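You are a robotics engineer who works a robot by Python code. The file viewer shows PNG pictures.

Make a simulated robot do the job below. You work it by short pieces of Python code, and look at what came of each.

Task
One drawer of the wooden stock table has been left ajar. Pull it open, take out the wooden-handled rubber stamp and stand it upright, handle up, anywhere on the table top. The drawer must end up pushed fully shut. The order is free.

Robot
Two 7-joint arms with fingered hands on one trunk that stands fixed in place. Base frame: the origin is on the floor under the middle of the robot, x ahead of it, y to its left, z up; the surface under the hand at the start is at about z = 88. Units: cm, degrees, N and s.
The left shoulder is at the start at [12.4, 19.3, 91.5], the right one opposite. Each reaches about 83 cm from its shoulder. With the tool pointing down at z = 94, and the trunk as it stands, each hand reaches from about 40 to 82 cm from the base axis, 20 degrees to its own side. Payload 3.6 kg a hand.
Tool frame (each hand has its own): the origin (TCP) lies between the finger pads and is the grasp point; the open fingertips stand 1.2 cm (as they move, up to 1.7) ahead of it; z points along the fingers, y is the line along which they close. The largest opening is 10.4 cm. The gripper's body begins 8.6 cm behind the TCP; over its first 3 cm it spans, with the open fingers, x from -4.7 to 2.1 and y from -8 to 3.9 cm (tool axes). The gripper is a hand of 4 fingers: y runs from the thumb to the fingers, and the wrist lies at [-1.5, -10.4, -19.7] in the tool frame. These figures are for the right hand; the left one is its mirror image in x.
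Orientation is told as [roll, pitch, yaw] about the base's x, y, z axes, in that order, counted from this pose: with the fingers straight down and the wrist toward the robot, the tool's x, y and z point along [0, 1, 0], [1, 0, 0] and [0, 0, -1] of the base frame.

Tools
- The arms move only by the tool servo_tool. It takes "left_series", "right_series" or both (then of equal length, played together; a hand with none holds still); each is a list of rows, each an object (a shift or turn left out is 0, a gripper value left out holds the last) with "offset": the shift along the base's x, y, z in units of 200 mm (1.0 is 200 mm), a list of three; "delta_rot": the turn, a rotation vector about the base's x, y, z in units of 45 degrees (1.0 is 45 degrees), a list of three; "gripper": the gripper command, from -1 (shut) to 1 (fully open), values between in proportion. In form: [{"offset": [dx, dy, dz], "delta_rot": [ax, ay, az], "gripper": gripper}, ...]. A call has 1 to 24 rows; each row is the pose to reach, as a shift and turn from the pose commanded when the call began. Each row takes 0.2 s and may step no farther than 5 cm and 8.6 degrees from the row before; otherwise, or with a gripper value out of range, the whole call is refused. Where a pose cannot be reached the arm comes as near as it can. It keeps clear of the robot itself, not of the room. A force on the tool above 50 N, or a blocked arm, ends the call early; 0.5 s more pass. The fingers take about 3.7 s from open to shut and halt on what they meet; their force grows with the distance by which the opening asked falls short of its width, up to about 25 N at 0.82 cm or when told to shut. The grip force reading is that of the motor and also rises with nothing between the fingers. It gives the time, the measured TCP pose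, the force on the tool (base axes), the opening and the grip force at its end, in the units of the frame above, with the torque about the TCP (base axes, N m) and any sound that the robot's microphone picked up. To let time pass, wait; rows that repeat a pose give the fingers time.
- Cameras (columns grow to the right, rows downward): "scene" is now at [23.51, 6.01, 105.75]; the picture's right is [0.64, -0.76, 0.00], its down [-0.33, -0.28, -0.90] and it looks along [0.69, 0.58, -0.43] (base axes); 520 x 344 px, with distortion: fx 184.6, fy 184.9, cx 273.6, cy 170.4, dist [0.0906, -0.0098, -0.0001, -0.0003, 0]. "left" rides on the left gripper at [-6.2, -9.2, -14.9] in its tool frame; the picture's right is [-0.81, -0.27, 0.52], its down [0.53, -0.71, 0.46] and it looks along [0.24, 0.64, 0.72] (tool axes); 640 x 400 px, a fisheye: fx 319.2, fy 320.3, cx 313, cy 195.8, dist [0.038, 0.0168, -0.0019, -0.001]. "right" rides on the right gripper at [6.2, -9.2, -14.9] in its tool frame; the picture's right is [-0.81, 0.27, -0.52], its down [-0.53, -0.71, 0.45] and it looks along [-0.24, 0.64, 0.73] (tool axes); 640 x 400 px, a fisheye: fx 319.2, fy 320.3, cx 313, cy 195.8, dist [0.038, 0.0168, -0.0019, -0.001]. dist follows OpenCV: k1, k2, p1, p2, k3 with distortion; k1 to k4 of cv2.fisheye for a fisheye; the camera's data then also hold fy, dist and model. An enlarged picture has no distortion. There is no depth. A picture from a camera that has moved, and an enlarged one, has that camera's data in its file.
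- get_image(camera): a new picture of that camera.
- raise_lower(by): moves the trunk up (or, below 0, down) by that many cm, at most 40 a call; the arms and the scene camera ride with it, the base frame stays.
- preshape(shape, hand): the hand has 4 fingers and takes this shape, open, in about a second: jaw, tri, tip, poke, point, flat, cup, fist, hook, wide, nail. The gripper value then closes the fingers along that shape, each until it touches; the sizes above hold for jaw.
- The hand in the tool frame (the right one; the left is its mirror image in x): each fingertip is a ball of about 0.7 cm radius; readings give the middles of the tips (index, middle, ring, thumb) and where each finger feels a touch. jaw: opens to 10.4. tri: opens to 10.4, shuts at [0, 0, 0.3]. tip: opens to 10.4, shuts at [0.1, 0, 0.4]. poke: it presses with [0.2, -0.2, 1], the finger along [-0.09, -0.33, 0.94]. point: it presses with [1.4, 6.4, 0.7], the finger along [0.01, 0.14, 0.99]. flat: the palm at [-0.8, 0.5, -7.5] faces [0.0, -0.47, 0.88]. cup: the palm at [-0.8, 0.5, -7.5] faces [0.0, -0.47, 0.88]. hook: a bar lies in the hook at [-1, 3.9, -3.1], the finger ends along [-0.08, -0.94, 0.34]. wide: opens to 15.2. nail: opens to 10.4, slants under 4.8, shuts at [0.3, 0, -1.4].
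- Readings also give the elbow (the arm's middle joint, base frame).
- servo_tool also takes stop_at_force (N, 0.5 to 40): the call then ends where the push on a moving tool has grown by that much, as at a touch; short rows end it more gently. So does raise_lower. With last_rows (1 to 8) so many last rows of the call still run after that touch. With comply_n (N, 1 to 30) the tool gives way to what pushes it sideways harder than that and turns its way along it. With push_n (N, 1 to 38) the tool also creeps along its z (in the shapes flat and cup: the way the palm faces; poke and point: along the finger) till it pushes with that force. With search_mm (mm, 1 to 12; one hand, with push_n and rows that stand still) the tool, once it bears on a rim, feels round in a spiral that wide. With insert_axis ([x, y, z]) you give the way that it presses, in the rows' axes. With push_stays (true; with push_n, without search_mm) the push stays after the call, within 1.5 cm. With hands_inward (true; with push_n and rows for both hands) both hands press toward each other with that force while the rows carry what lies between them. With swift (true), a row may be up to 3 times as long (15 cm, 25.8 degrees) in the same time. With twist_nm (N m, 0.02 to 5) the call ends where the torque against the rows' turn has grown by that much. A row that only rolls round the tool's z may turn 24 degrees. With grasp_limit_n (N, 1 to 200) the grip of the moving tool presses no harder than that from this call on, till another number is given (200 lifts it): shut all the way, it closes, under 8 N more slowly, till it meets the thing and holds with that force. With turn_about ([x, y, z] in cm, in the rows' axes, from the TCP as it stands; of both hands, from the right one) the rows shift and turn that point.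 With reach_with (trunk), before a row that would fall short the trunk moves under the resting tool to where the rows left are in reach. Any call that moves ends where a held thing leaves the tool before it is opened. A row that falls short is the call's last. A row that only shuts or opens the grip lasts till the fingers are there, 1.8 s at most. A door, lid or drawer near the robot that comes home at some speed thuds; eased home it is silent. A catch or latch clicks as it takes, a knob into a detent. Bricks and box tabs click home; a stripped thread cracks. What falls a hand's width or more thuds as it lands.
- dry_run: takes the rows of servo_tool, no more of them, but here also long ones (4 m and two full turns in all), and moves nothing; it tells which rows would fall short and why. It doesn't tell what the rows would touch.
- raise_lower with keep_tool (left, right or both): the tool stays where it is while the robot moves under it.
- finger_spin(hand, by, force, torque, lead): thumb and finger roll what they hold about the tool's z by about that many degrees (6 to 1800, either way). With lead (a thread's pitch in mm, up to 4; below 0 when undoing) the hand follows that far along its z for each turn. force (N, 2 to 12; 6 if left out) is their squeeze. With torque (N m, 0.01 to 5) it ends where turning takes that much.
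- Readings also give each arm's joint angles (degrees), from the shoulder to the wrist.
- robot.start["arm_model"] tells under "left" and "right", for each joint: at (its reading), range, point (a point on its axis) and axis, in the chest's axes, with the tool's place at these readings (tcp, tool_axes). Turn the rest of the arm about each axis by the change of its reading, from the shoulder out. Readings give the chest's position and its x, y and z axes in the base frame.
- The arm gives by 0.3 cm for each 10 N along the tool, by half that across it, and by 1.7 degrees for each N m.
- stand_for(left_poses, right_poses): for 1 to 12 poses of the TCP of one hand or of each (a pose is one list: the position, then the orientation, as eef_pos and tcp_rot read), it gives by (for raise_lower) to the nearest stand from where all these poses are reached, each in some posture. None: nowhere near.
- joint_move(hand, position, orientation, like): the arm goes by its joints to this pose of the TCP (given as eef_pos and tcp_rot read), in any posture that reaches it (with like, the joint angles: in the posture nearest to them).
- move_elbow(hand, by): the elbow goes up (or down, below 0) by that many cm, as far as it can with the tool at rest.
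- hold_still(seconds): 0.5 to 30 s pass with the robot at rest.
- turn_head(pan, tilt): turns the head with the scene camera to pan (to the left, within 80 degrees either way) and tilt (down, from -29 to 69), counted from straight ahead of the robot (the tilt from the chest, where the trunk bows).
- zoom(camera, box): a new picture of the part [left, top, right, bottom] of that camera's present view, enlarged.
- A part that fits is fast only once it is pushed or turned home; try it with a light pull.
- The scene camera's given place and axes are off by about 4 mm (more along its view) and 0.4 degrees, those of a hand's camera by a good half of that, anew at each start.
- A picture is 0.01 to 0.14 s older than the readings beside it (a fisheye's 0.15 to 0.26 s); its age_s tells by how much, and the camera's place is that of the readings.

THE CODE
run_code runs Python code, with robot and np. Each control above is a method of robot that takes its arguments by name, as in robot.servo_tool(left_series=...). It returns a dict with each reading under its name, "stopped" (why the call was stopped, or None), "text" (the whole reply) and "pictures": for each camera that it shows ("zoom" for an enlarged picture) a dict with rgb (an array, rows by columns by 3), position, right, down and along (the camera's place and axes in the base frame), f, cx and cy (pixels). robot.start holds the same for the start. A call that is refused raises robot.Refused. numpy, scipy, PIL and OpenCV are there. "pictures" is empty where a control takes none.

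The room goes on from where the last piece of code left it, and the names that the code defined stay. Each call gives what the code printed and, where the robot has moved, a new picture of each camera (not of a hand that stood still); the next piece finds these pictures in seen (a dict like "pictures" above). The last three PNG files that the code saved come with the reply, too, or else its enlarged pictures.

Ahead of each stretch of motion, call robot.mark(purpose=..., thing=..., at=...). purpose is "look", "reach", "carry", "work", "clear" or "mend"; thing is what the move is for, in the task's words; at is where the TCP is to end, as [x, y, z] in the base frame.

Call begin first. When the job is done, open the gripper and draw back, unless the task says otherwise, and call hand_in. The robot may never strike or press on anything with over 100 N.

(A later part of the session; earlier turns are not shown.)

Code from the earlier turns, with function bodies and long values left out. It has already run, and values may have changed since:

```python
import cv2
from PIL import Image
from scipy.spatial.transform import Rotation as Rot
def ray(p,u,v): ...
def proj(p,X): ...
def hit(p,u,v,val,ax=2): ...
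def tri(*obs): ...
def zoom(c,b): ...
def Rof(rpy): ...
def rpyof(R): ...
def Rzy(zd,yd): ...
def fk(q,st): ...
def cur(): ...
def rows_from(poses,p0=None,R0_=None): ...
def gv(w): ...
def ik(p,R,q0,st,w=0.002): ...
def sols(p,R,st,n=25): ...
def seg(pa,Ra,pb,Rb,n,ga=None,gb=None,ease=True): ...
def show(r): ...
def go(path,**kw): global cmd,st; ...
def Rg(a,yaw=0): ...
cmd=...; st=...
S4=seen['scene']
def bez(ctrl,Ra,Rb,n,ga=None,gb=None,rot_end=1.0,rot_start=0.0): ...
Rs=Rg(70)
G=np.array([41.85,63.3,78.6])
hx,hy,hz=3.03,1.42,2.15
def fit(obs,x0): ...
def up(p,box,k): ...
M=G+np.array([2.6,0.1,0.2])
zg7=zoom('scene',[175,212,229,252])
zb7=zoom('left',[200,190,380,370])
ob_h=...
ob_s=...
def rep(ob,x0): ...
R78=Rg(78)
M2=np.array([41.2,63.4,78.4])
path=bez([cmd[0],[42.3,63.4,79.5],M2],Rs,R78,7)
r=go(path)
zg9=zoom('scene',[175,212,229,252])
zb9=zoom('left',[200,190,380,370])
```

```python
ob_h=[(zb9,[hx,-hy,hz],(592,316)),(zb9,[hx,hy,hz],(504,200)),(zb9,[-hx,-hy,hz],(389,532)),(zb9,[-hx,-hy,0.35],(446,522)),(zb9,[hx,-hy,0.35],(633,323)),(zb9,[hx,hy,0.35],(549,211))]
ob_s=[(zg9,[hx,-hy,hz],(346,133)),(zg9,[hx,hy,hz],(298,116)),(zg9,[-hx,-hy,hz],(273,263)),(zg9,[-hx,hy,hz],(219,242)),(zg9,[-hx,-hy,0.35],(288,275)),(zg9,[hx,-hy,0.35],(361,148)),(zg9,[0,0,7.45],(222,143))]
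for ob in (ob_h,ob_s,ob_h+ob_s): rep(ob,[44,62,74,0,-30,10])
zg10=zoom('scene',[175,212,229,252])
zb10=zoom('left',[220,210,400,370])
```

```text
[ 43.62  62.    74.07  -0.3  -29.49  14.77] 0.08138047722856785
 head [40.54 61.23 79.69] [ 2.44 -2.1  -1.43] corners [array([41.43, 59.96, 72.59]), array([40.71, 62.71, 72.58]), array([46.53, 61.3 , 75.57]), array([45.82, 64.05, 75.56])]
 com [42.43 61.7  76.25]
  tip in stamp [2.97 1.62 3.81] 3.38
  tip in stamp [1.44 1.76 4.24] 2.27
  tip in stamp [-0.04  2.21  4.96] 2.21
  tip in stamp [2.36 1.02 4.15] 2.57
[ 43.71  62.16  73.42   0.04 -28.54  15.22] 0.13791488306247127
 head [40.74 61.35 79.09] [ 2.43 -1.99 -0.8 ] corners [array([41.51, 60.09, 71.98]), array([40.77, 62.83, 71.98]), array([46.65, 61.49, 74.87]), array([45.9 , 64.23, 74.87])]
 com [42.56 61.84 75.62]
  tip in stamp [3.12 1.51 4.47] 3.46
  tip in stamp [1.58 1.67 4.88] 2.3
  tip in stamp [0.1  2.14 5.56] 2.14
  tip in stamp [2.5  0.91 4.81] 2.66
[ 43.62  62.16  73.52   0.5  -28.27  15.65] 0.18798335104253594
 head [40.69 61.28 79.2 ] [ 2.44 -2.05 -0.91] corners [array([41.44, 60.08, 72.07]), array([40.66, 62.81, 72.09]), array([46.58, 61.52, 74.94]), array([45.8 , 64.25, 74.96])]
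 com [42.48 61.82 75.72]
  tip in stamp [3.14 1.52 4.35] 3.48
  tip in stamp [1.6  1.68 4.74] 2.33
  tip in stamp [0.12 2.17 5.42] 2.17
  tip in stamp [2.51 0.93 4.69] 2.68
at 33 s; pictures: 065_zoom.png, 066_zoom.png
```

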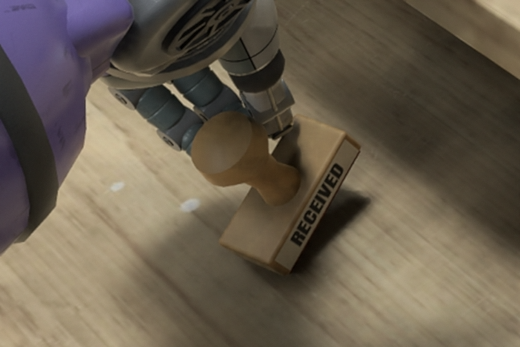

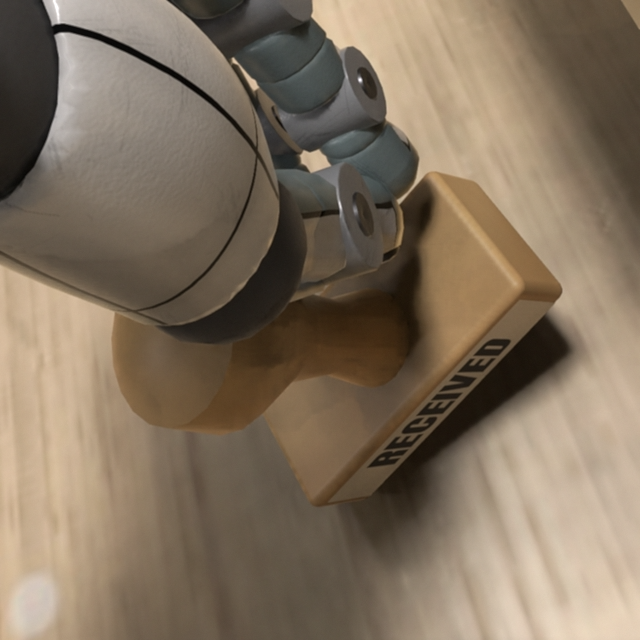

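```python
R66=Rg(66)
W1=np.array([45.5,64.1,79.1]);W2=np.array([43.8,63.4,84.0])
robot.mark(purpose='mend',thing='let the leaning rubber stamp settle upright',at=list(map(float,W2)))
path=seg(*cmd,W1,R66,5)+bez([W1,[46.3,64.9,80.2],[45.2,65.0,83],W2],R66,Rg(66,4),6)
path[-1]=(path[-1][0],path[-1][1],gv(1.5))
path.append((W2,Rg(66,4),gv(6.5)))
r=go(path)
zg11=zoom('scene',[175,212,229,252])
zb11=zoom('left',[280,220,440,380])
```

```text
stopped : None
time_s : 35.9
left_eef_pos : [43.72, 63.6, 84.03]
left_tcp_rot : [-24.2, -0.1, 93.9]
left_wrist_force : [0.2, -0.2, -0.6]
left_wrist_torque : [-0.01, -0.01, 0.03]
left_gripper_width : 6.41
left_grip_force : 0.0
left_shape : jaw
left_fingertips : [[-0.57, 3.92, 0.4], [1.09, 3.91, 0.43], [2.75, 4.03, 0.04], [0.02, -3.95, 0.28]]
left_joint angles : [18.9, 57.3, 23.2, 95.4, 21.9, -77.1, 94.8]
left_elbow : [6.91, 46.14, 97.4]
left joints allow a turn about the tool's z of : [60.0, -110.0]
trunk travel left (down, up) : [-36.9, 16.7]
chest position : [5.9, -0.02, 114.6]
chest axes : [[0.8618, 0.0, -0.5072], [0.0, 1.0, 0.0], [0.5072, 0.0, 0.8618]]
head pan, tilt : [40.1, 25.4]
at 36 s; pictures: scene, left, 068_zoom.png, 069_zoom.png
```

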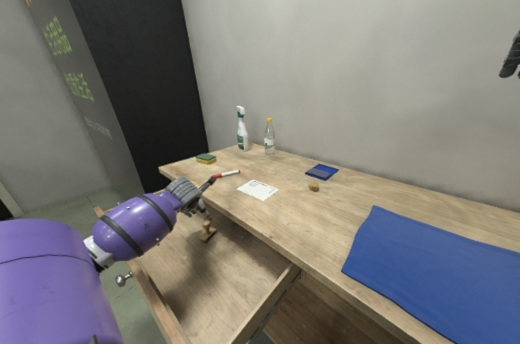

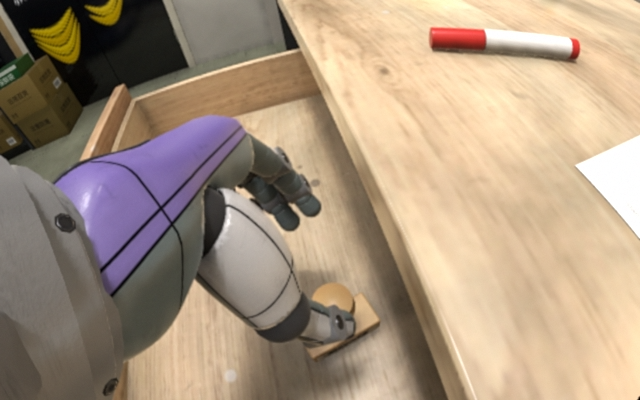

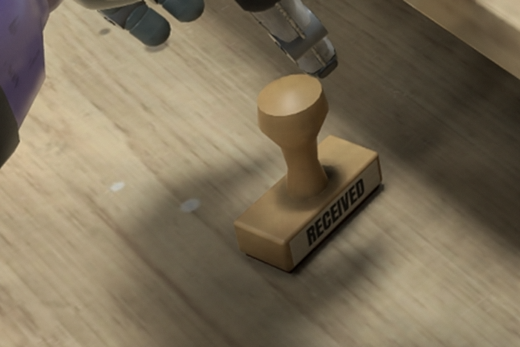

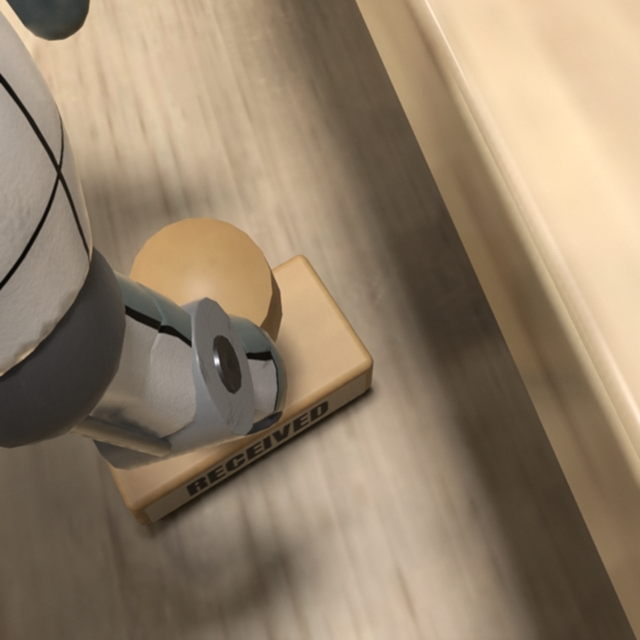

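```python
ob_h=[(zb11,[hx,-hy,hz],(373,364)),(zb11,[hx,hy,hz],(302,254)),(zb11,[-hx,-hy,hz],(132,511)),(zb11,[-hx,-hy,0.35],(146,524)),(zb11,[hx,-hy,0.35],(371,387)),(zb11,[0,0,7.45],(201,287))]
ob_s=[(zg11,[hx,-hy,hz],(378,152)),(zg11,[hx,hy,hz],(329,135)),(zg11,[-hx,-hy,hz],(285,240)),(zg11,[-hx,hy,hz],(234,222)),(zg11,[-hx,-hy,0.35],(289,269)),(zg11,[hx,-hy,0.35],(382,181)),(zg11,[0,0,7.45],(290,95))]
for i in (0,1,2): print(tri((zb11,*ob_h[i][2]),(zg11,*ob_s[i][2])))
print(tri((zb11,201,287),(zg11,290,95)),tri((zb11,146,524),(zg11,289,269)))
for ob in (ob_h,ob_s,ob_h+ob_s): print(fit(ob,[44,62,72.4,0,0,10]))
print('edge',hit(zb11,420,5,88),hit(zb11,636,420,88),hit(zb11,357,0,84.3),hit(zb11,632,640,84.3))
zcam=zoom('scene',[165,160,235,215])
p_,R_=cur();cp=seen['left']['position']
print(cp,proj(zcam,cp),zcam['f']/((cp-zcam['position'])@zcam['along']))
im=zcam['rgb'].copy();uv=proj(zcam,cp)[0];k=zcam['f']/((cp-zcam['position'])@zcam['along'])
for rr in (1,2): cv2.circle(im,tuple(int(v) for v in uv),int(rr*k),(255,0,0),1)
Image.fromarray(im).save('o.png')
```

```text
(array([47.46, 61.86, 74.01]), [0.04, 0.04])
(array([46.75, 64.88, 73.76]), [0.03, 0.03])
(array([41.46, 60.16, 74.24]), [0.05, 0.05])
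(array([44.11, 62.57, 79.24]), [0.02, 0.02]) (array([41.49, 60.26, 72.43]), [0.02, 0.02])
(array([44.1 , 62.21, 72.82,  0.33, -0.25, 14.69]), np.float64(0.04295241876401737))
(array([44.09, 62.5 , 71.85, -0.29,  0.23, 15.28]), np.float64(0.08343917128507373))
(array([44.09, 62.43, 71.92, -0.5 , -0.01, 14.98]), np.float64(0.15793898220455344))
edge [47.82 62.04 88.  ] [47.93 56.67 88.  ] [48.02 64.81 84.3 ] [47.9  55.18 84.3 ]
[ 43.98  54.4  100.13] [[318.82 136.77]] 20.005022218390966
at 36 s; pictures: o.png
```

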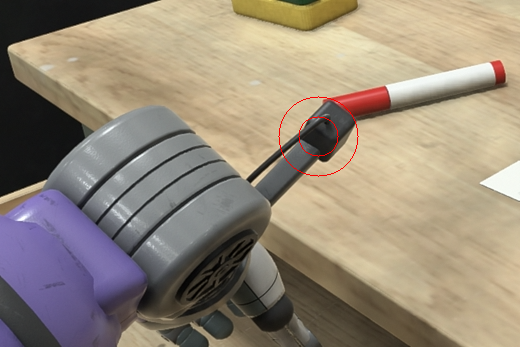

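```python
Rb=Rg(68,10);G2=np.array([44.05,62.3,74.25])
robot.mark(purpose='reach',thing='wooden-handled rubber stamp, by its block',at=list(map(float,G2)))
path=bez([cmd[0],[44.05,62.1,83.2],[44.05,62.25,82],G2],cmd[1],Rb,12,gv(6.5),gv(5.6),rot_end=0.6)
r=go(path,stop_at_force=4)
zg12=zoom('scene',[170,185,260,250])
zb12=zoom('left',[220,170,400,350])
```

```text
stopped : stopped in row 12 (left hand): the force on the tool changed by as much as was asked; the commanded pose now lies on the row's line, as far along as the tool got
time_s : 40.8
left_eef_pos : [44.01, 62.36, 74.69]
left_tcp_rot : [-22.1, -0.1, 99.8]
left_wrist_force : [-0.4, -0.5, 0.1]
left_wrist_torque : [0.02, -0.01, 0.01]
left_gripper_width : 5.6
left_grip_force : 0.0
left_shape : jaw
left_fingertips : [[-0.62, 3.46, 0.41], [1.06, 3.5, 0.41], [2.66, 3.51, 0.0], [0.07, -3.59, 0.3]]
left_touch : [None, None, [3.05, 3.66, 0.7], None]
left_joint angles : [26.1, 51.1, 9.1, 85.9, 11.7, -73.2, 104.3]
left_elbow : [8.91, 43.7, 94.27]
left joints allow a turn about the tool's z of : [150.0, -90.0]
trunk travel left (down, up) : [-36.9, 16.7]
chest position : [5.89, -0.04, 114.61]
chest axes : [[0.8619, 0.0001, -0.5071], [0.0, 1.0, 0.0001], [0.5071, -0.0001, 0.8619]]
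head pan, tilt : [40.1, 25.4]
stopped in row 12 (left hand) : the force on the tool changed by as much as was asked; the commanded pose now lies on the row's line, as far along as the tool got
at 41 s; pictures: scene, left, 073_zoom.png, 074_zoom.png
```

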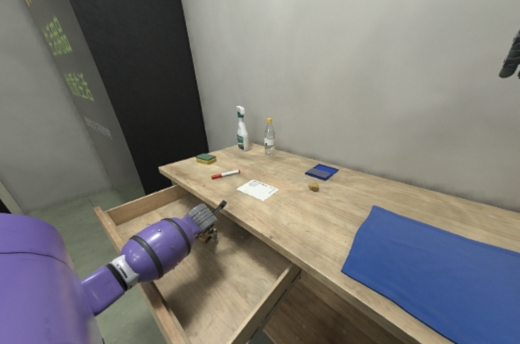

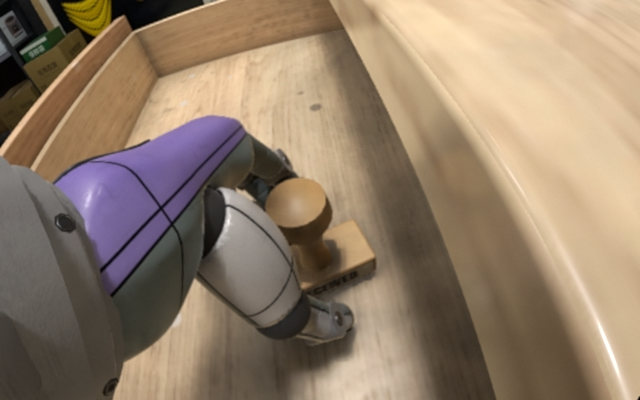

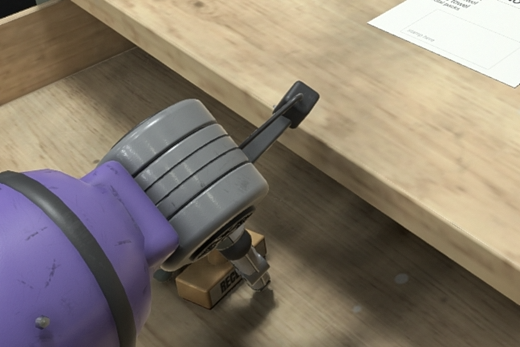

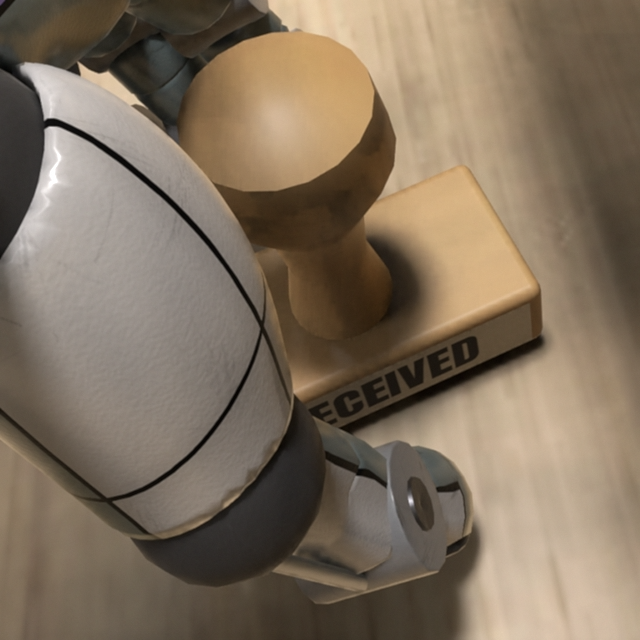

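```python
ob_h=[(zb12,[hx,-hy,hz],(540,293)),(zb12,[hx,hy,hz],(464,164)),(zb12,[hx,-hy,0.35],(541,335)),(zb12,[0,0,7.45],(279,112))]
x,e=fit(ob_h,[44,62,72.8,0,0,15]);print(x,e)
path=[(cmd[0],cmd[1],-1)]*2
r=go(path,grasp_limit_n=12)
zg13=zoom('scene',[180,210,234,250])
zb13=zoom('left',[220,170,400,350])
```

```text
[44.07 62.1  72.91  1.65  0.21 14.9 ] 0.03006386973681894
stopped : None
time_s : 42.8
left_eef_pos : [44.0, 62.38, 74.71]
left_tcp_rot : [-22.1, -0.1, 99.8]
left_wrist_force : [-0.6, 0.5, 2.0]
left_mean force : [-0.01, 0.05, 0.87]
left_wrist_torque : [0.04, 0.03, -0.03]
left_gripper_width : 2.38
left_grip_force : 11.8
left_shape : jaw
left_fingertips : [[-0.73, 1.78, 0.35], [1.12, 1.66, 0.42], [2.71, 1.41, 0.03], [-0.1, -2.17, 0.28]]
left_touch : [[-0.7, 1.43, 0.4], [0.91, 1.23, 0.46], [2.88, 1.08, 0.41], [-0.12, -1.71, 0.33]]
left_joint angles : [26.1, 51.1, 9.1, 85.9, 11.8, -73.2, 104.3]
left_elbow : [8.91, 43.7, 94.27]
left joints allow a turn about the tool's z of : [150.0, -90.0]
trunk travel left (down, up) : [-36.9, 16.7]
chest position : [5.89, -0.02, 114.61]
chest axes : [[0.8619, 0.0, -0.5071], [0.0, 1.0, 0.0], [0.5071, 0.0, 0.8619]]
head pan, tilt : [40.1, 25.4]
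at 43 s; pictures: scene, left, 077_zoom.png, 078_zoom.png
```

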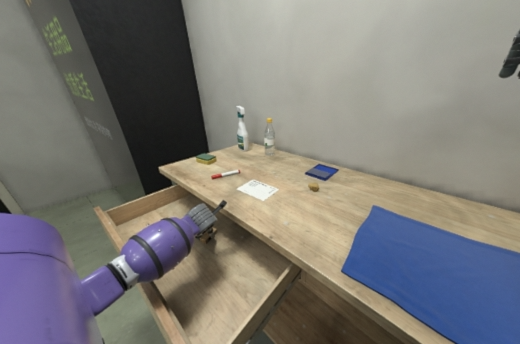

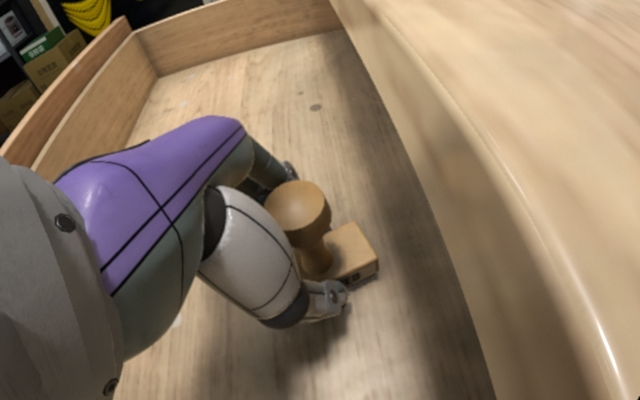

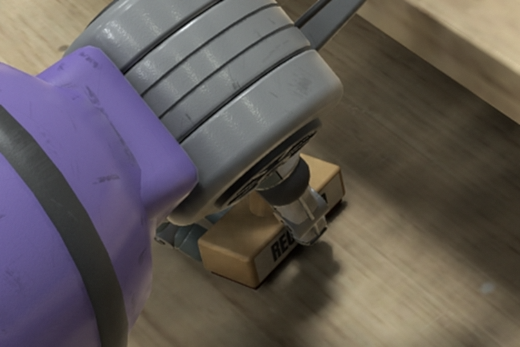

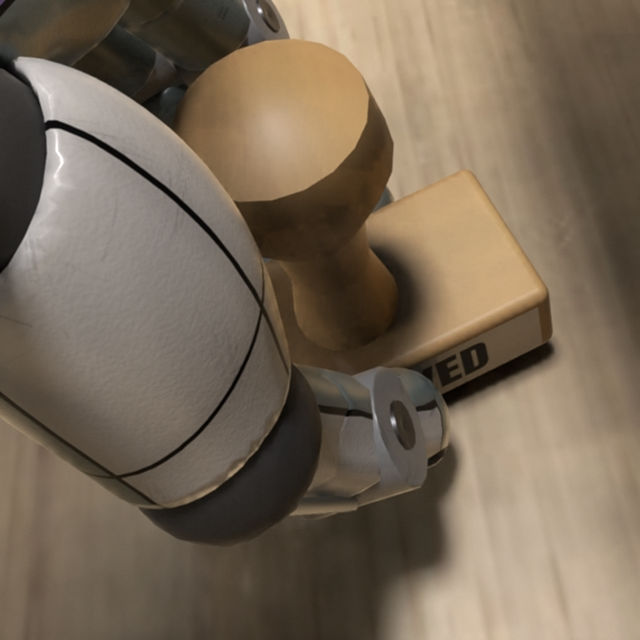

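```python
PL=np.array([55.8,66.5,89.85]);Rp=Rg(68,4)
path=bez([cmd[0],[42,62.3,81],[33,62.5,92],[46,65,101],[55.8,66.5,96],PL+[0,0,1.8]],cmd[1],Rp,20,rot_start=0.3)
for P in path:
    c=P[0]+[3.4,0,-1.85];print(P[0],round(max(47.5-c[0],c[2]-88),1))
d=robot.dry_run(left_series=rows_from(path+[(PL,Rp)],*cmd))['text'];print(d)
if d.startswith('every row'):
    robot.mark(purpose='carry',thing='rubber stamp onto the table top',at=list(map(float,PL)))
    r=go(path)
    uv=proj(S4,PL+[0,0,2])[0]
    zg14=zoom('scene',[int(uv[0]-36),int(uv[1]-26),int(uv[0]+36),int(uv[1]+22)])
    zb14=zoom('left',[220,170,400,350])
```

```text
[43.67 62.35 75.64] 0.4
[43.19 62.36 76.8 ] 0.9
[42.61 62.37 78.15] 1.5
[41.99 62.41 79.68] 2.1
[41.38 62.48 81.39] 2.7
[40.88 62.59 83.27] 3.2
[40.57 62.75 85.29] 3.5
[40.55 62.97 87.41] 3.5
[40.95 63.26 89.53] 3.2
[41.82 63.61 91.53] 2.3
[43.16 64.01 93.23] 3.4
[44.85 64.44 94.54] 4.7
[46.76 64.86 95.38] 5.5
[48.73 65.26 95.77] 5.9
[50.64 65.62 95.74] 5.9
[52.38 65.93 95.35] 5.5
[53.84 66.18 94.64] 4.8
[54.95 66.36 93.7 ] 3.8
[55.6  66.47 92.64] 2.8
[55.8  66.5  91.65] 1.8
every row is in reach
left fingertips at the last pose, as now bent (base frame): [[56.5, 68.4, 89.7], [54.8, 68.1, 89.1], [53.2, 67.8, 88.9], [56.2, 64.3, 89.6]]
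stopped : None
time_s : 47.3
left_eef_pos : [55.89, 66.63, 91.61]
left_tcp_rot : [-21.9, 0.1, 94.1]
left_wrist_force : [-0.5, 0.2, 0.7]
left_wrist_torque : [0.04, 0.01, 0.01]
left_gripper_width : 2.13
left_grip_force : 12.1
left_shape : jaw
left_fingertips : [[-0.56, 1.68, 0.39], [1.06, 1.57, 0.37], [2.71, 1.41, 0.03], [0.05, -2.26, 0.31]]
left_touch : [[-0.6, 1.27, 0.41], [0.97, 1.05, 0.44], [2.68, 1.08, -0.05], [0.09, -1.77, 0.3]]
left_joint angles : [74.7, 58.8, -16.6, 62.4, 22.0, -78.2, 84.6]
left_elbow : [21.45, 45.38, 103.42]
left joints allow a turn about the tool's z of : [60.0, -30.0]
trunk travel left (down, up) : [-36.9, 16.7]
chest position : [5.91, -0.02, 114.56]
chest axes : [[0.8615, 0.0, -0.5077], [0.0, 1.0, 0.0], [0.5077, 0.0, 0.8615]]
head pan, tilt : [40.1, 25.4]
at 47 s; pictures: scene, left, 082_zoom.png, 083_zoom.png
```

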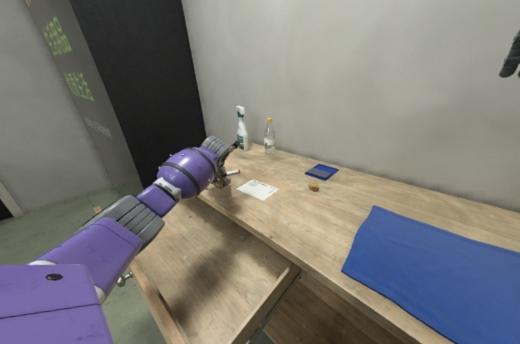

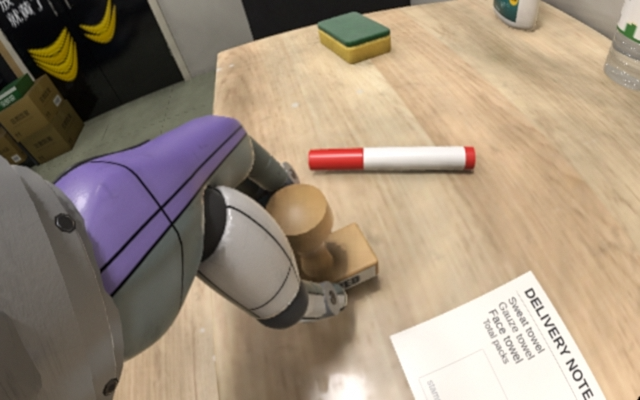

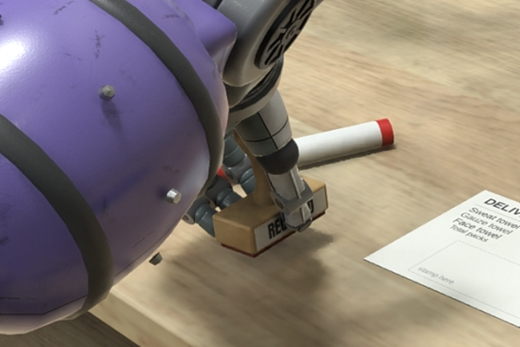

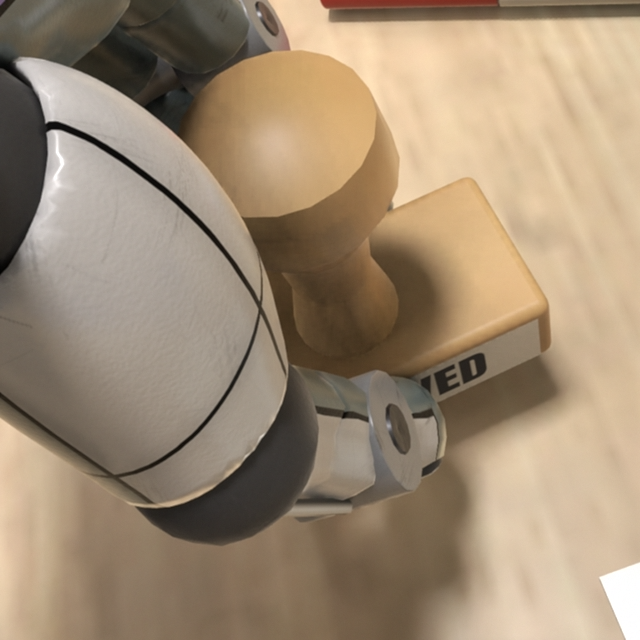

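```python
r=go(seg(*cmd,PL-[0,0,0.7],Rp,8,ease=False),stop_at_force=3)
zg15=zoom('scene',[int(uv[0]-36),int(uv[1]-26),int(uv[0]+36),int(uv[1]+22)])
zb15=zoom('left',[220,170,400,350])
```

```text
stopped : stopped in row 8 (left hand): the force on the tool changed by as much as was asked; the commanded pose now lies on the row's line, as far along as the tool got
time_s : 49.4
left_eef_pos : [55.68, 66.61, 89.86]
left_tcp_rot : [-21.9, 0.0, 94.2]
left_wrist_force : [0.0, 0.1, 0.3]
left_wrist_torque : [-0.02, -0.01, -0.03]
left_gripper_width : 2.25
left_grip_force : 12.2
left_shape : jaw
left_fingertips : [[-0.48, 1.79, 0.38], [1.1, 1.75, 0.34], [2.63, 1.51, 0.02], [0.05, -2.26, 0.31]]
left_touch : [[-0.55, 1.24, 0.39], [1.14, 1.04, 0.36], [2.67, 0.98, -0.01], [-0.04, -1.8, 0.31]]
left_joint angles : [72.6, 58.2, -16.2, 61.9, 21.6, -76.3, 85.6]
left_elbow : [21.44, 45.36, 102.5]
left joints allow a turn about the tool's z of : [60.0, -30.0]
trunk travel left (down, up) : [-36.9, 16.8]
chest position : [5.89, -0.04, 114.56]
chest axes : [[0.8616, 0.0001, -0.5076], [0.0, 1.0, 0.0001], [0.5076, -0.0001, 0.8616]]
head pan, tilt : [40.1, 25.4]
stopped in row 8 (left hand) : the force on the tool changed by as much as was asked; the commanded pose now lies on the row's line, as far along as the tool got
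at 49 s; pictures: scene, left, 086_zoom.png, 087_zoom.png
```

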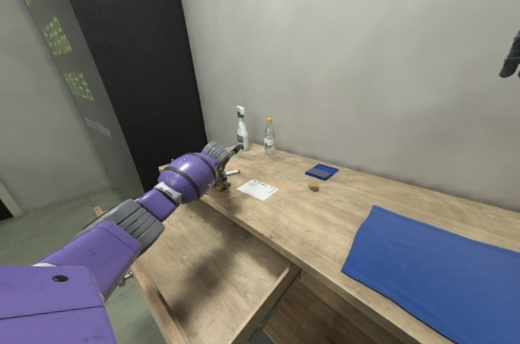

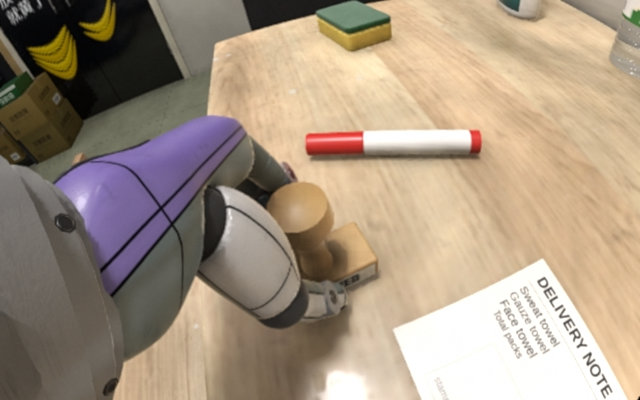

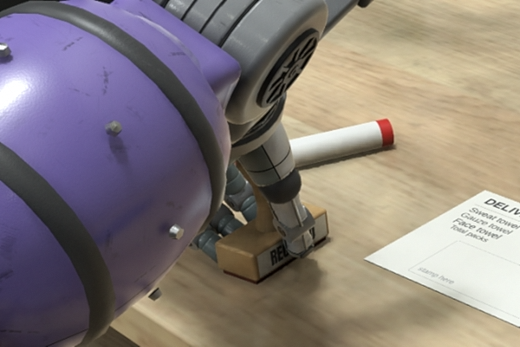

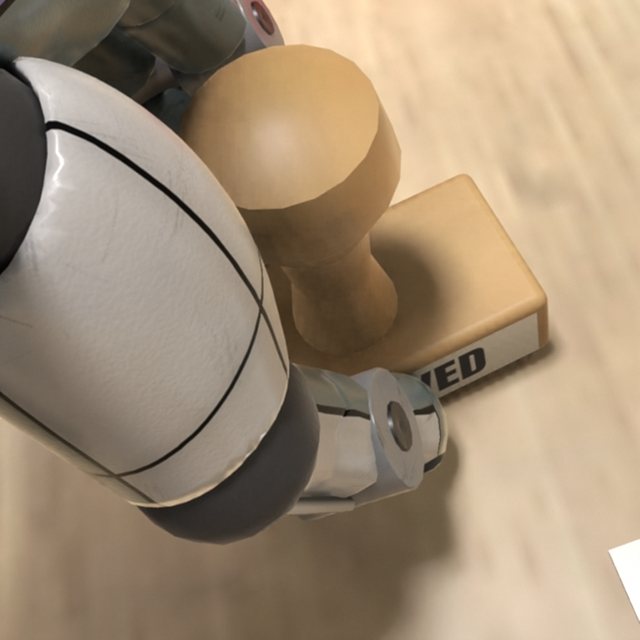

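```python
U=cmd[0]+np.array([-4.5,-0.4,9.5])
robot.mark(purpose='clear',thing='rubber stamp',at=list(map(float,U)))
c0=cmd[0].copy()
path=[(c0,cmd[1],gv(6.2))]+bez([c0,c0+[-0.8,-0.2,6],U],cmd[1],Rp,6)
r=go(path)
zg16=zoom('scene',[int(uv[0]-36),int(uv[1]-26),int(uv[0]+36),int(uv[1]+22)])
for a in (20,30):
    Rq=Rg(a);Q=np.array([17.0,55,77.3])
    path=bez([cmd[0],[30,61,102],[10,56,101],[9,55,82],Q],cmd[1],Rq,20,gv(6.2),-1)
    full=path+seg(Q,Rq,Q+[36,0,0],Rq,6,ease=False)
    q=np.array(st['left_joint angles']);print(a)
    for i,P in enumerate(full):
        q,e=ik(P[0],P[1],q,st,w=0.01)
        if i in (6,9,11,13,15,17,19,22,25): print(P[0],q.round(),round(e,2),fk(q,st)[2][3],fk(q,st)[2][5])
    print(robot.dry_run(left_series=rows_from(path+[(Q+[18,0,0],Rq),(Q+[36,0,0],Rq)],*cmd))['text'])
```

```text
stopped : None
time_s : 52.5
left_eef_pos : [51.3, 66.13, 99.47]
left_tcp_rot : [-22.0, -0.1, 94.2]
left_wrist_force : [-0.2, 0.5, 0.7]
left_wrist_torque : [-0.01, 0.01, -0.02]
left_gripper_width : 6.45
left_grip_force : 0.0
left_shape : jaw
left_fingertips : [[-0.62, 3.72, 0.36], [1.15, 3.76, 0.37], [2.63, 3.78, -0.01], [-0.02, -3.9, 0.42]]
left_joint angles : [69.9, 67.7, -9.0, 76.7, 28.6, -89.9, 83.6]
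left_elbow : [17.61, 47.82, 105.86]
left joints allow a turn about the tool's z of : [120.0, -50.0]
trunk travel left (down, up) : [-36.9, 16.8]
chest position : [5.9, -0.02, 114.56]
chest axes : [[0.8616, 0.0, -0.5077], [0.0, 1.0, 0.0], [0.5077, 0.0, 0.8616]]
head pan, tilt : [40.1, 25.4]
20
[ 33.94  61.92 100.15] [ 19.  43.  63. 121.  28. -98.  71.] 0.0 [ 4.91 42.52 92.75] [ 21.34  50.95 115.04]
[24.08 59.36 98.31] [ 15.  24.  85. 133.  41. -94.  59.] 0.0 [ 0.34 34.6  87.21] [  9.22  48.48 111.02]
[18.09 57.68 95.18] [ 14.  10.  98. 133.  53. -87.  47.] 0.01 [-1.35 27.75 84.75] [  1.91  46.88 106.24]
[14.   56.28 90.21] [ 16.  -1. 105. 128.  64. -80.  32.] 0.01 [-1.04 21.59 83.52] [-3.28 45.57 99.57]
[12.92 55.42 84.46] [ 19.  -7. 107. 119.  71. -74.  18.] 0.0 [ 0.78 18.03 82.99] [-5.19 44.81 92.22]
[14.45 55.07 79.8 ] [ 24. -10. 106. 110.  75. -70.   7.] 0.0 [ 3.05 16.76 82.64] [-4.25 44.55 86.18]
[17.  55.  77.3] [ 27. -10. 104. 105.  76. -68.   1.] 0.0 [ 5.05 16.49 82.43] [-2.05 44.55 82.65]
[35.  55.  77.3] [ 46. -12.  90. 106.  53. -55.   4.] 0.0 [15.69 15.62 83.48] [15.94 44.55 82.64]
[53.  55.  77.3] [ 64.  -9.  80.  86.  36. -37.   0.] 0.0 [25.09 17.43 87.58] [33.94 44.55 82.65]
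every row is in reach
left fingertips at the last pose, as now bent (base frame): [[53.7, 58.6, 77.7], [53.1, 58.7, 76.1], [52.2, 58.7, 74.8], [53.5, 51.0, 77.2]]
30
[ 33.94  61.92 100.15] [  20.   45.   62.  120.   28. -101.   71.] 0.0 [ 5.22 43.26 93.57] [ 22.18  50.98 115.72]
[24.08 59.36 98.31] [ 14.  27.  83. 133.  38. -99.  59.] 0.0 [ 0.53 36.06 88.07] [ 10.38  48.51 112.28]
[18.09 57.68 95.18] [ 13.  14.  96. 135.  48. -93.  48.] 0.01 [-1.51 29.43 85.35] [  3.2   46.9  107.95]
[14.   56.28 90.21] [ 14.   1. 103. 131.  57. -84.  34.] 0.01 [-1.6  22.86 83.81] [ -1.93  45.59 101.74]
[12.92 55.42 84.46] [ 18.  -6. 104. 123.  63. -77.  21.] 0.0 [ 0.02 18.61 83.15] [-3.85 44.82 94.82]
[14.45 55.07 79.8 ] [ 22. -10. 103. 116.  65. -71.  11.] 0.0 [ 2.19 16.79 82.78] [-2.96 44.55 89.14]
[17.  55.  77.3] [ 25. -11. 101. 112.  65. -67.   7.] 0.0 [ 4.15 16.23 82.55] [-0.84 44.55 85.87]
[35.  55.  77.3] [ 45. -12.  86. 111.  38. -57.  12.] 0.0 [15.54 15.75 83.42] [17.16 44.55 85.87]
[53.  55.  77.3] [ 65.  -9.  77.  90.  16. -40.  13.] 0.01 [25.78 17.25 88.08] [35.16 44.55 85.87]
every row is in reach
left fingertips at the last pose, as now bent (base frame): [[53.8, 58.6, 77.6], [52.9, 58.7, 76.1], [51.8, 58.7, 75.0], [53.5, 51.0, 77.1]]
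at 53 s; pictures: scene, left, 090_zoom.png
```

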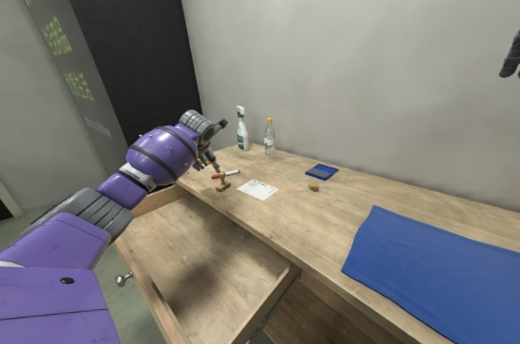

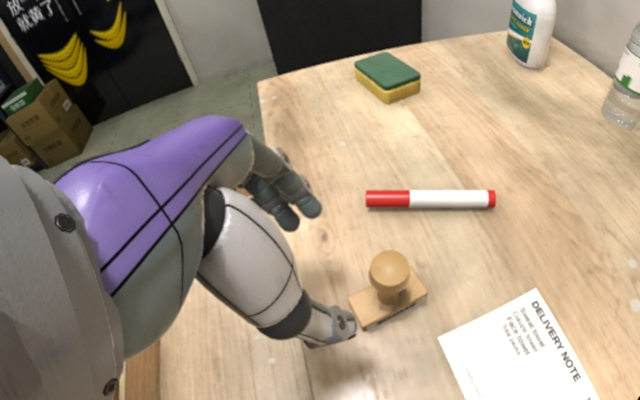

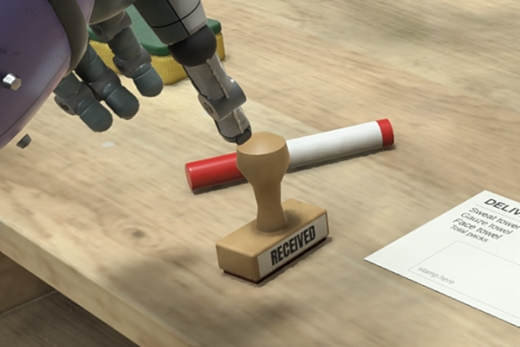

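```python
Rq=Rg(25);Q=np.array([17.5,69.5,77.5])
path=bez([cmd[0],[30,66,101],[11,67,100],[9.5,69.5,82],Q],cmd[1],Rq,22,gv(6.2),-1)
full=path+seg(Q,Rq,Q+[36,0,0],Rq,6,ease=False)
q=np.array(st['left_joint angles'])
for i,P in enumerate(full):
    q,e=ik(P[0],P[1],q,st,w=0.01)
    if i in (6,9,11,13,15,17,19,21,24,27): print(P[0],q.round(),round(e,2),fk(q,st)[2][3],fk(q,st)[2][5])
d=robot.dry_run(left_series=rows_from(path+[(Q+[18,0,0],Rq),(Q+[37.5,0,0],Rq)],*cmd))['text'];print(d)
if d.startswith('every row'):
    robot.mark(purpose='reach',thing='front of the open drawer',at=[19.5,69.5,77.5])
    r=go(path)
```

```text
[36.17 66.31 99.71] [ 22.  50.  58. 108.  28. -93.  70.] 0.0 [ 6.31 44.73 95.37] [ 24.44  55.34 115.29]
[27.4  66.66 98.48] [ 16.  37.  78. 115.  35. -90.  57.] 0.0 [ 2.38 40.2  90.84] [ 13.73  55.76 112.45]
[21.67 67.1  96.44] [ 14.  29.  89. 115.  43. -86.  47.] 0.0 [ 0.38 36.85 88.65] [  6.78  56.26 109.15]
[16.84 67.7  92.98] [ 14.  22.  97. 110.  52. -81.  36.] 0.0 [-0.74 33.79 87.08] [  0.86  56.95 104.38]
[13.97 68.41 88.25] [ 15.  18. 101. 101.  59. -75.  25.] 0.0 [-0.65 31.66 85.99] [-2.93 57.74 98.33]
[13.62 69.03 83.33] [ 18.  16. 102.  91.  64. -70.  14.] 0.0 [ 0.52 30.7  85.26] [-4.   58.45 92.17]
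[15.22 69.4  79.53] [ 21.  16. 101.  83.  67. -66.   6.] 0.0 [ 2.23 30.52 84.81] [-2.94 58.89 87.32]
[17.5 69.5 77.5] [ 24.  16. 100.  79.  68. -64.   1.] 0.0 [ 3.87 30.52 84.55] [-1.02 59.05 84.49]
[35.5 69.5 77.5] [ 42.  15.  84.  79.  49. -51.   9.] 0.0 [13.84 30.28 84.88] [16.98 59.05 84.48]
[53.5 69.5 77.5] [ 63.  21.  71.  53.  37. -31.   6.] 0.01 [23.37 33.17 90.3 ] [34.98 59.04 84.49]
every row is in reach
left fingertips at the last pose, as now bent (base frame): [[55.8, 73.1, 77.9], [55.0, 73.2, 76.3], [54.0, 73.2, 75.0], [55.5, 65.5, 77.3]]
stopped : None
time_s : 57.4
left_eef_pos : [17.84, 69.41, 77.47]
left_tcp_rot : [-65.0, 0.2, 90.0]
left_wrist_force : [0.2, -0.3, 1.1]
left_wrist_torque : [0.02, -0.02, 0.02]
left_gripper_width : 0.0
left_grip_force : 6.2
left_shape : jaw
left_fingertips : [[-0.55, 0.46, 0.34], [1.06, 0.38, 0.38], [2.77, 0.42, 0.14], [-0.04, -0.74, 0.3]]
left_joint angles : [20.6, 15.1, 96.1, 79.5, 71.6, -59.9, 3.4]
left_elbow : [2.21, 30.41, 84.83]
left joints allow a turn about the tool's z of : [60.0, -130.0]
trunk travel left (down, up) : [-36.9, 16.8]
chest position : [5.9, -0.02, 114.56]
chest axes : [[0.8616, 0.0, -0.5076], [0.0, 1.0, 0.0], [0.5076, 0.0, 0.8616]]
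head pan, tilt : [40.1, 25.4]
at 57 s; pictures: scene, left
```

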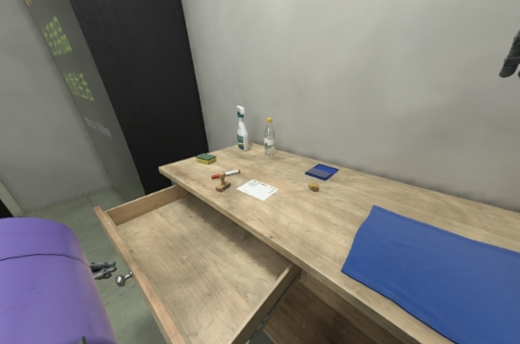

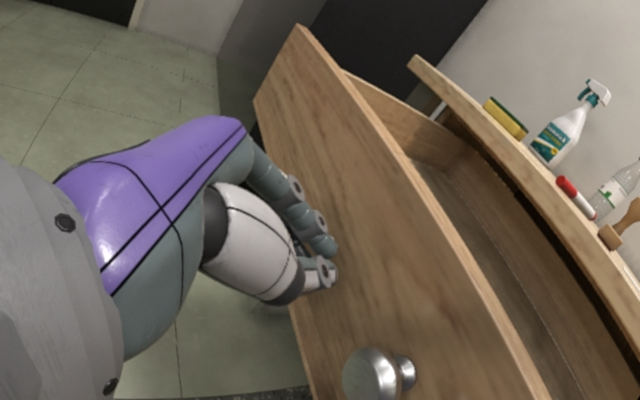

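```python
robot.mark(purpose='work',thing='push the drawer fully shut',at=[52.8,69.5,77.5])
xs=17.5+np.cumsum([0.6,0.7,0.7,0.8,1.0,1.3]+[1.65]*13+[1.5,1.3,1.1,0.8,0.6])
print(xs[-1])
r=go([(np.array([x,69.5,77.5]),Rq) for x in xs])
```

```text
49.349999999999994
stopped : None
time_s : 62.6
left_eef_pos : [48.78, 69.8, 77.5]
left_tcp_rot : [-64.9, -0.1, 90.5]
left_wrist_force : [-13.8, 1.5, -0.1]
left_wrist_torque : [0.02, -0.1, 0.04]
left_gripper_width : 0.13
left_grip_force : 3.0
left_shape : jaw
left_fingertips : [[-0.6, 0.2, 0.28], [1.09, 0.39, 0.34], [2.77, 0.3, 0.11], [0.22, -0.72, 0.19]]
left_touch : [[-0.94, 0.21, 0.91], None, None, None]
left_joint angles : [53.6, 19.9, 69.1, 62.5, 39.7, -34.1, 14.2]
left_elbow : [19.58, 32.38, 87.92]
left joints allow a turn about the tool's z of : [10.0, -90.0]
trunk travel left (down, up) : [-36.9, 16.8]
chest position : [5.73, 0.11, 114.53]
chest axes : [[0.8623, -0.0001, -0.5064], [0.0, 1.0, -0.0002], [0.5064, 0.0001, 0.8623]]
head pan, tilt : [40.1, 25.4]
at 63 s; pictures: scene, left
```

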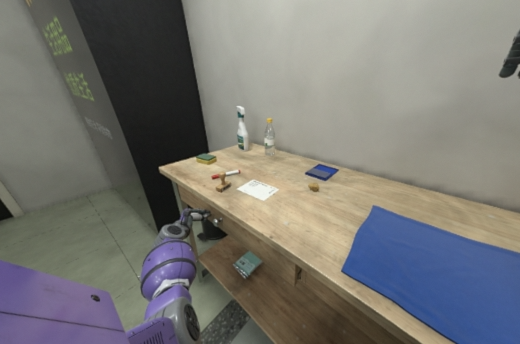

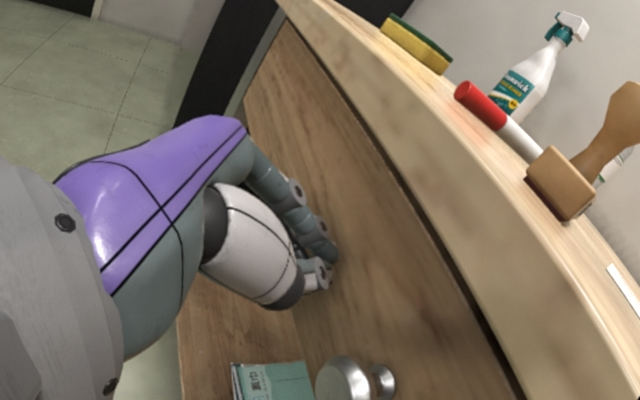

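```python
xs=cmd[0][0]+np.cumsum([0.45]*7+[0.3]*8)
r=go([(np.array([x,69.5,77.5]),Rq) for x in xs],stop_at_force=14)
print(xs)
zs17=zoom('scene',[265,245,355,305])
zl17=zoom('left',[200,0,400,160])
```

```text
stopped : stopped in row 11 (left hand): the force on the tool changed by as much as was asked; the commanded pose now lies on the row's line, as far along as the tool got
time_s : 65.4
left_eef_pos : [51.93, 70.01, 77.59]
left_tcp_rot : [-64.7, -0.2, 91.0]
left_wrist_force : [-4.9, -0.4, 0.0]
left_wrist_torque : [0.0, 0.0, 0.01]
left_gripper_width : 0.02
left_grip_force : 2.8
left_shape : jaw
left_fingertips : [[-0.6, 0.2, 0.28], [1.09, 0.39, 0.34], [2.77, 0.3, 0.11], [0.22, -0.72, 0.19]]
left_touch : [[-0.94, 0.19, 0.95], None, None, None]
left_joint angles : [57.7, 22.1, 66.5, 55.2, 38.5, -29.3, 13.4]
left_elbow : [21.25, 33.62, 89.21]
left joints allow a turn about the tool's z of : [0.0, -80.0]
trunk travel left (down, up) : [-36.9, 16.7]
chest position : [5.75, 0.11, 114.54]
chest axes : [[0.8622, -0.0002, -0.5065], [0.0001, 1.0, -0.0002], [0.5065, 0.0001, 0.8622]]
head pan, tilt : [40.1, 25.4]
heard : click
stopped in row 11 (left hand) : the force on the tool changed by as much as was asked; the commanded pose now lies on the row's line, as far along as the tool got
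[49.8  50.25 50.7  51.15 51.6  52.05 52.5  52.8  53.1  53.4  53.7  54.
 54.3  54.6  54.9 ]
at 65 s; pictures: scene, left, 100_zoom.png, 101_zoom.png
```

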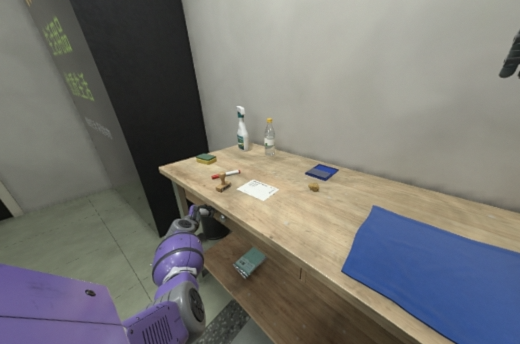

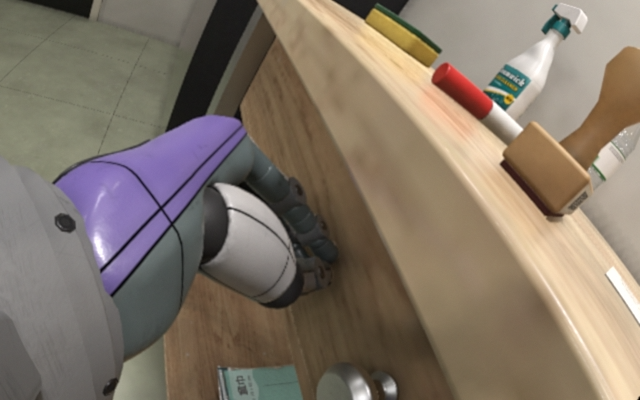

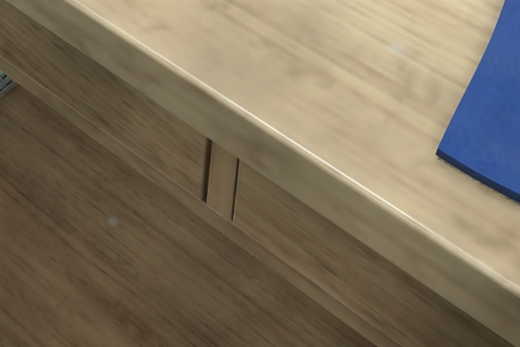

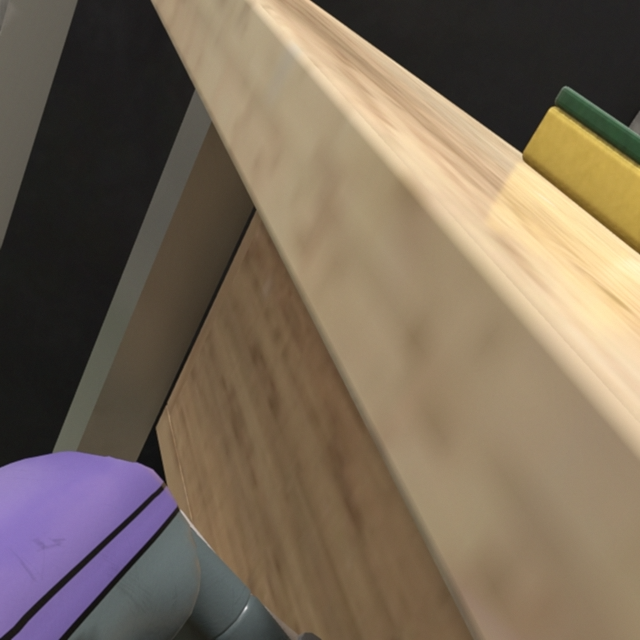

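```python
print(hit(zs17,201,200,71),hit(zs17,233,222,71),hit(zs17,205,203,71))
zs18=zoom('scene',[283,262,325,290])
im=(np.clip((zs18['rgb']/255.)*2.0,0,1)*255).astype(np.uint8);Image.fromarray(im).resize((1040,694),Image.BICUBIC).save('f.png')
```

```text
[53.51 25.5  71.  ] [53.56 23.46 71.  ] [53.51 25.23 71.  ]
at 65 s; pictures: f.png
```

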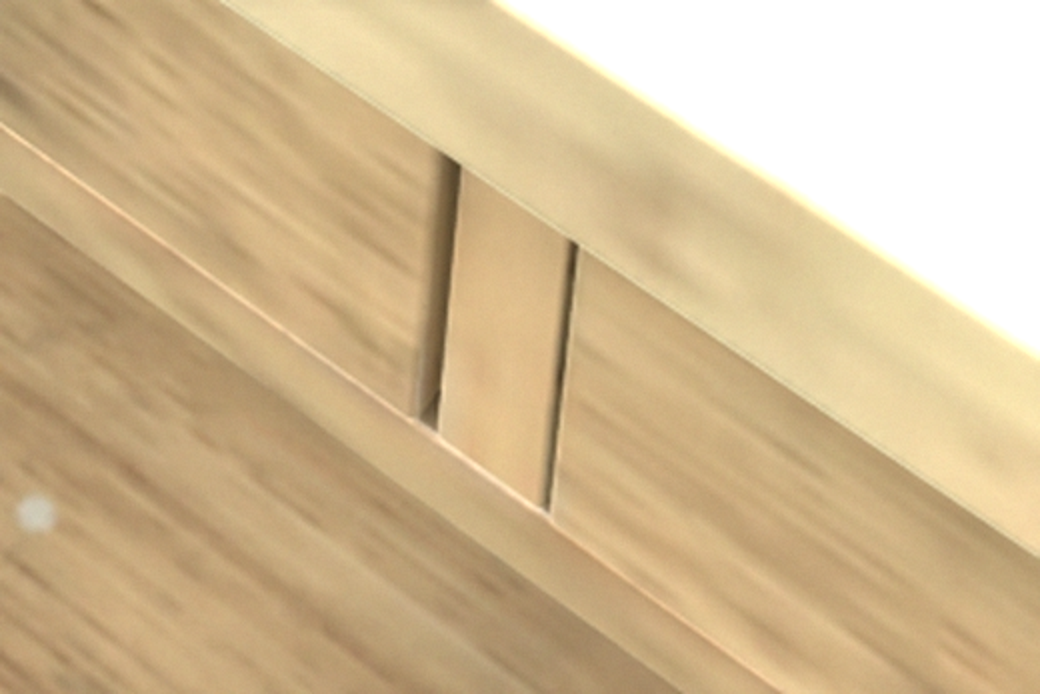

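```python
F=np.array([35,66,84.0])
robot.mark(purpose='clear',thing='shut drawer',at=list(map(float,F)))
path=bez([cmd[0],[41,69.5,78.5],F],cmd[1],Rq,12)
path=[(P[0],P[1],(None if i<3 else 1.0)) for i,P in enumerate(path)]
r=go(path)
ze=zoom('scene',[150,95,370,300])
ze2=zoom('scene',[195,160,255,200])
ze3=zoom('scene',[283,262,325,290])
```

```text
stopped : None
time_s : 68.3
left_eef_pos : [35.2, 65.81, 83.75]
left_tcp_rot : [-64.8, 0.2, 90.1]
left_wrist_force : [0.6, -0.3, -0.3]
left_wrist_torque : [-0.01, 0.01, 0.01]
left_gripper_width : 9.37
left_grip_force : 0.1
left_shape : jaw
left_fingertips : [[-0.64, 5.89, 0.24], [1.2, 5.78, 0.41], [2.84, 5.95, -0.06], [-0.08, -5.87, 0.16]]
left_joint angles : [37.8, 10.4, 78.8, 98.5, 42.0, -56.6, 26.8]
left_elbow : [11.94, 27.53, 83.64]
left joints allow a turn about the tool's z of : [110.0, -160.0]
trunk travel left (down, up) : [-36.9, 16.7]
chest position : [5.83, -0.05, 114.69]
chest axes : [[0.862, 0.0, -0.5069], [0.0, 1.0, 0.0], [0.5069, 0.0, 0.862]]
head pan, tilt : [40.1, 25.4]
at 69 s; pictures: scene, left, 105_zoom.png, 106_zoom.png, 107_zoom.png
```

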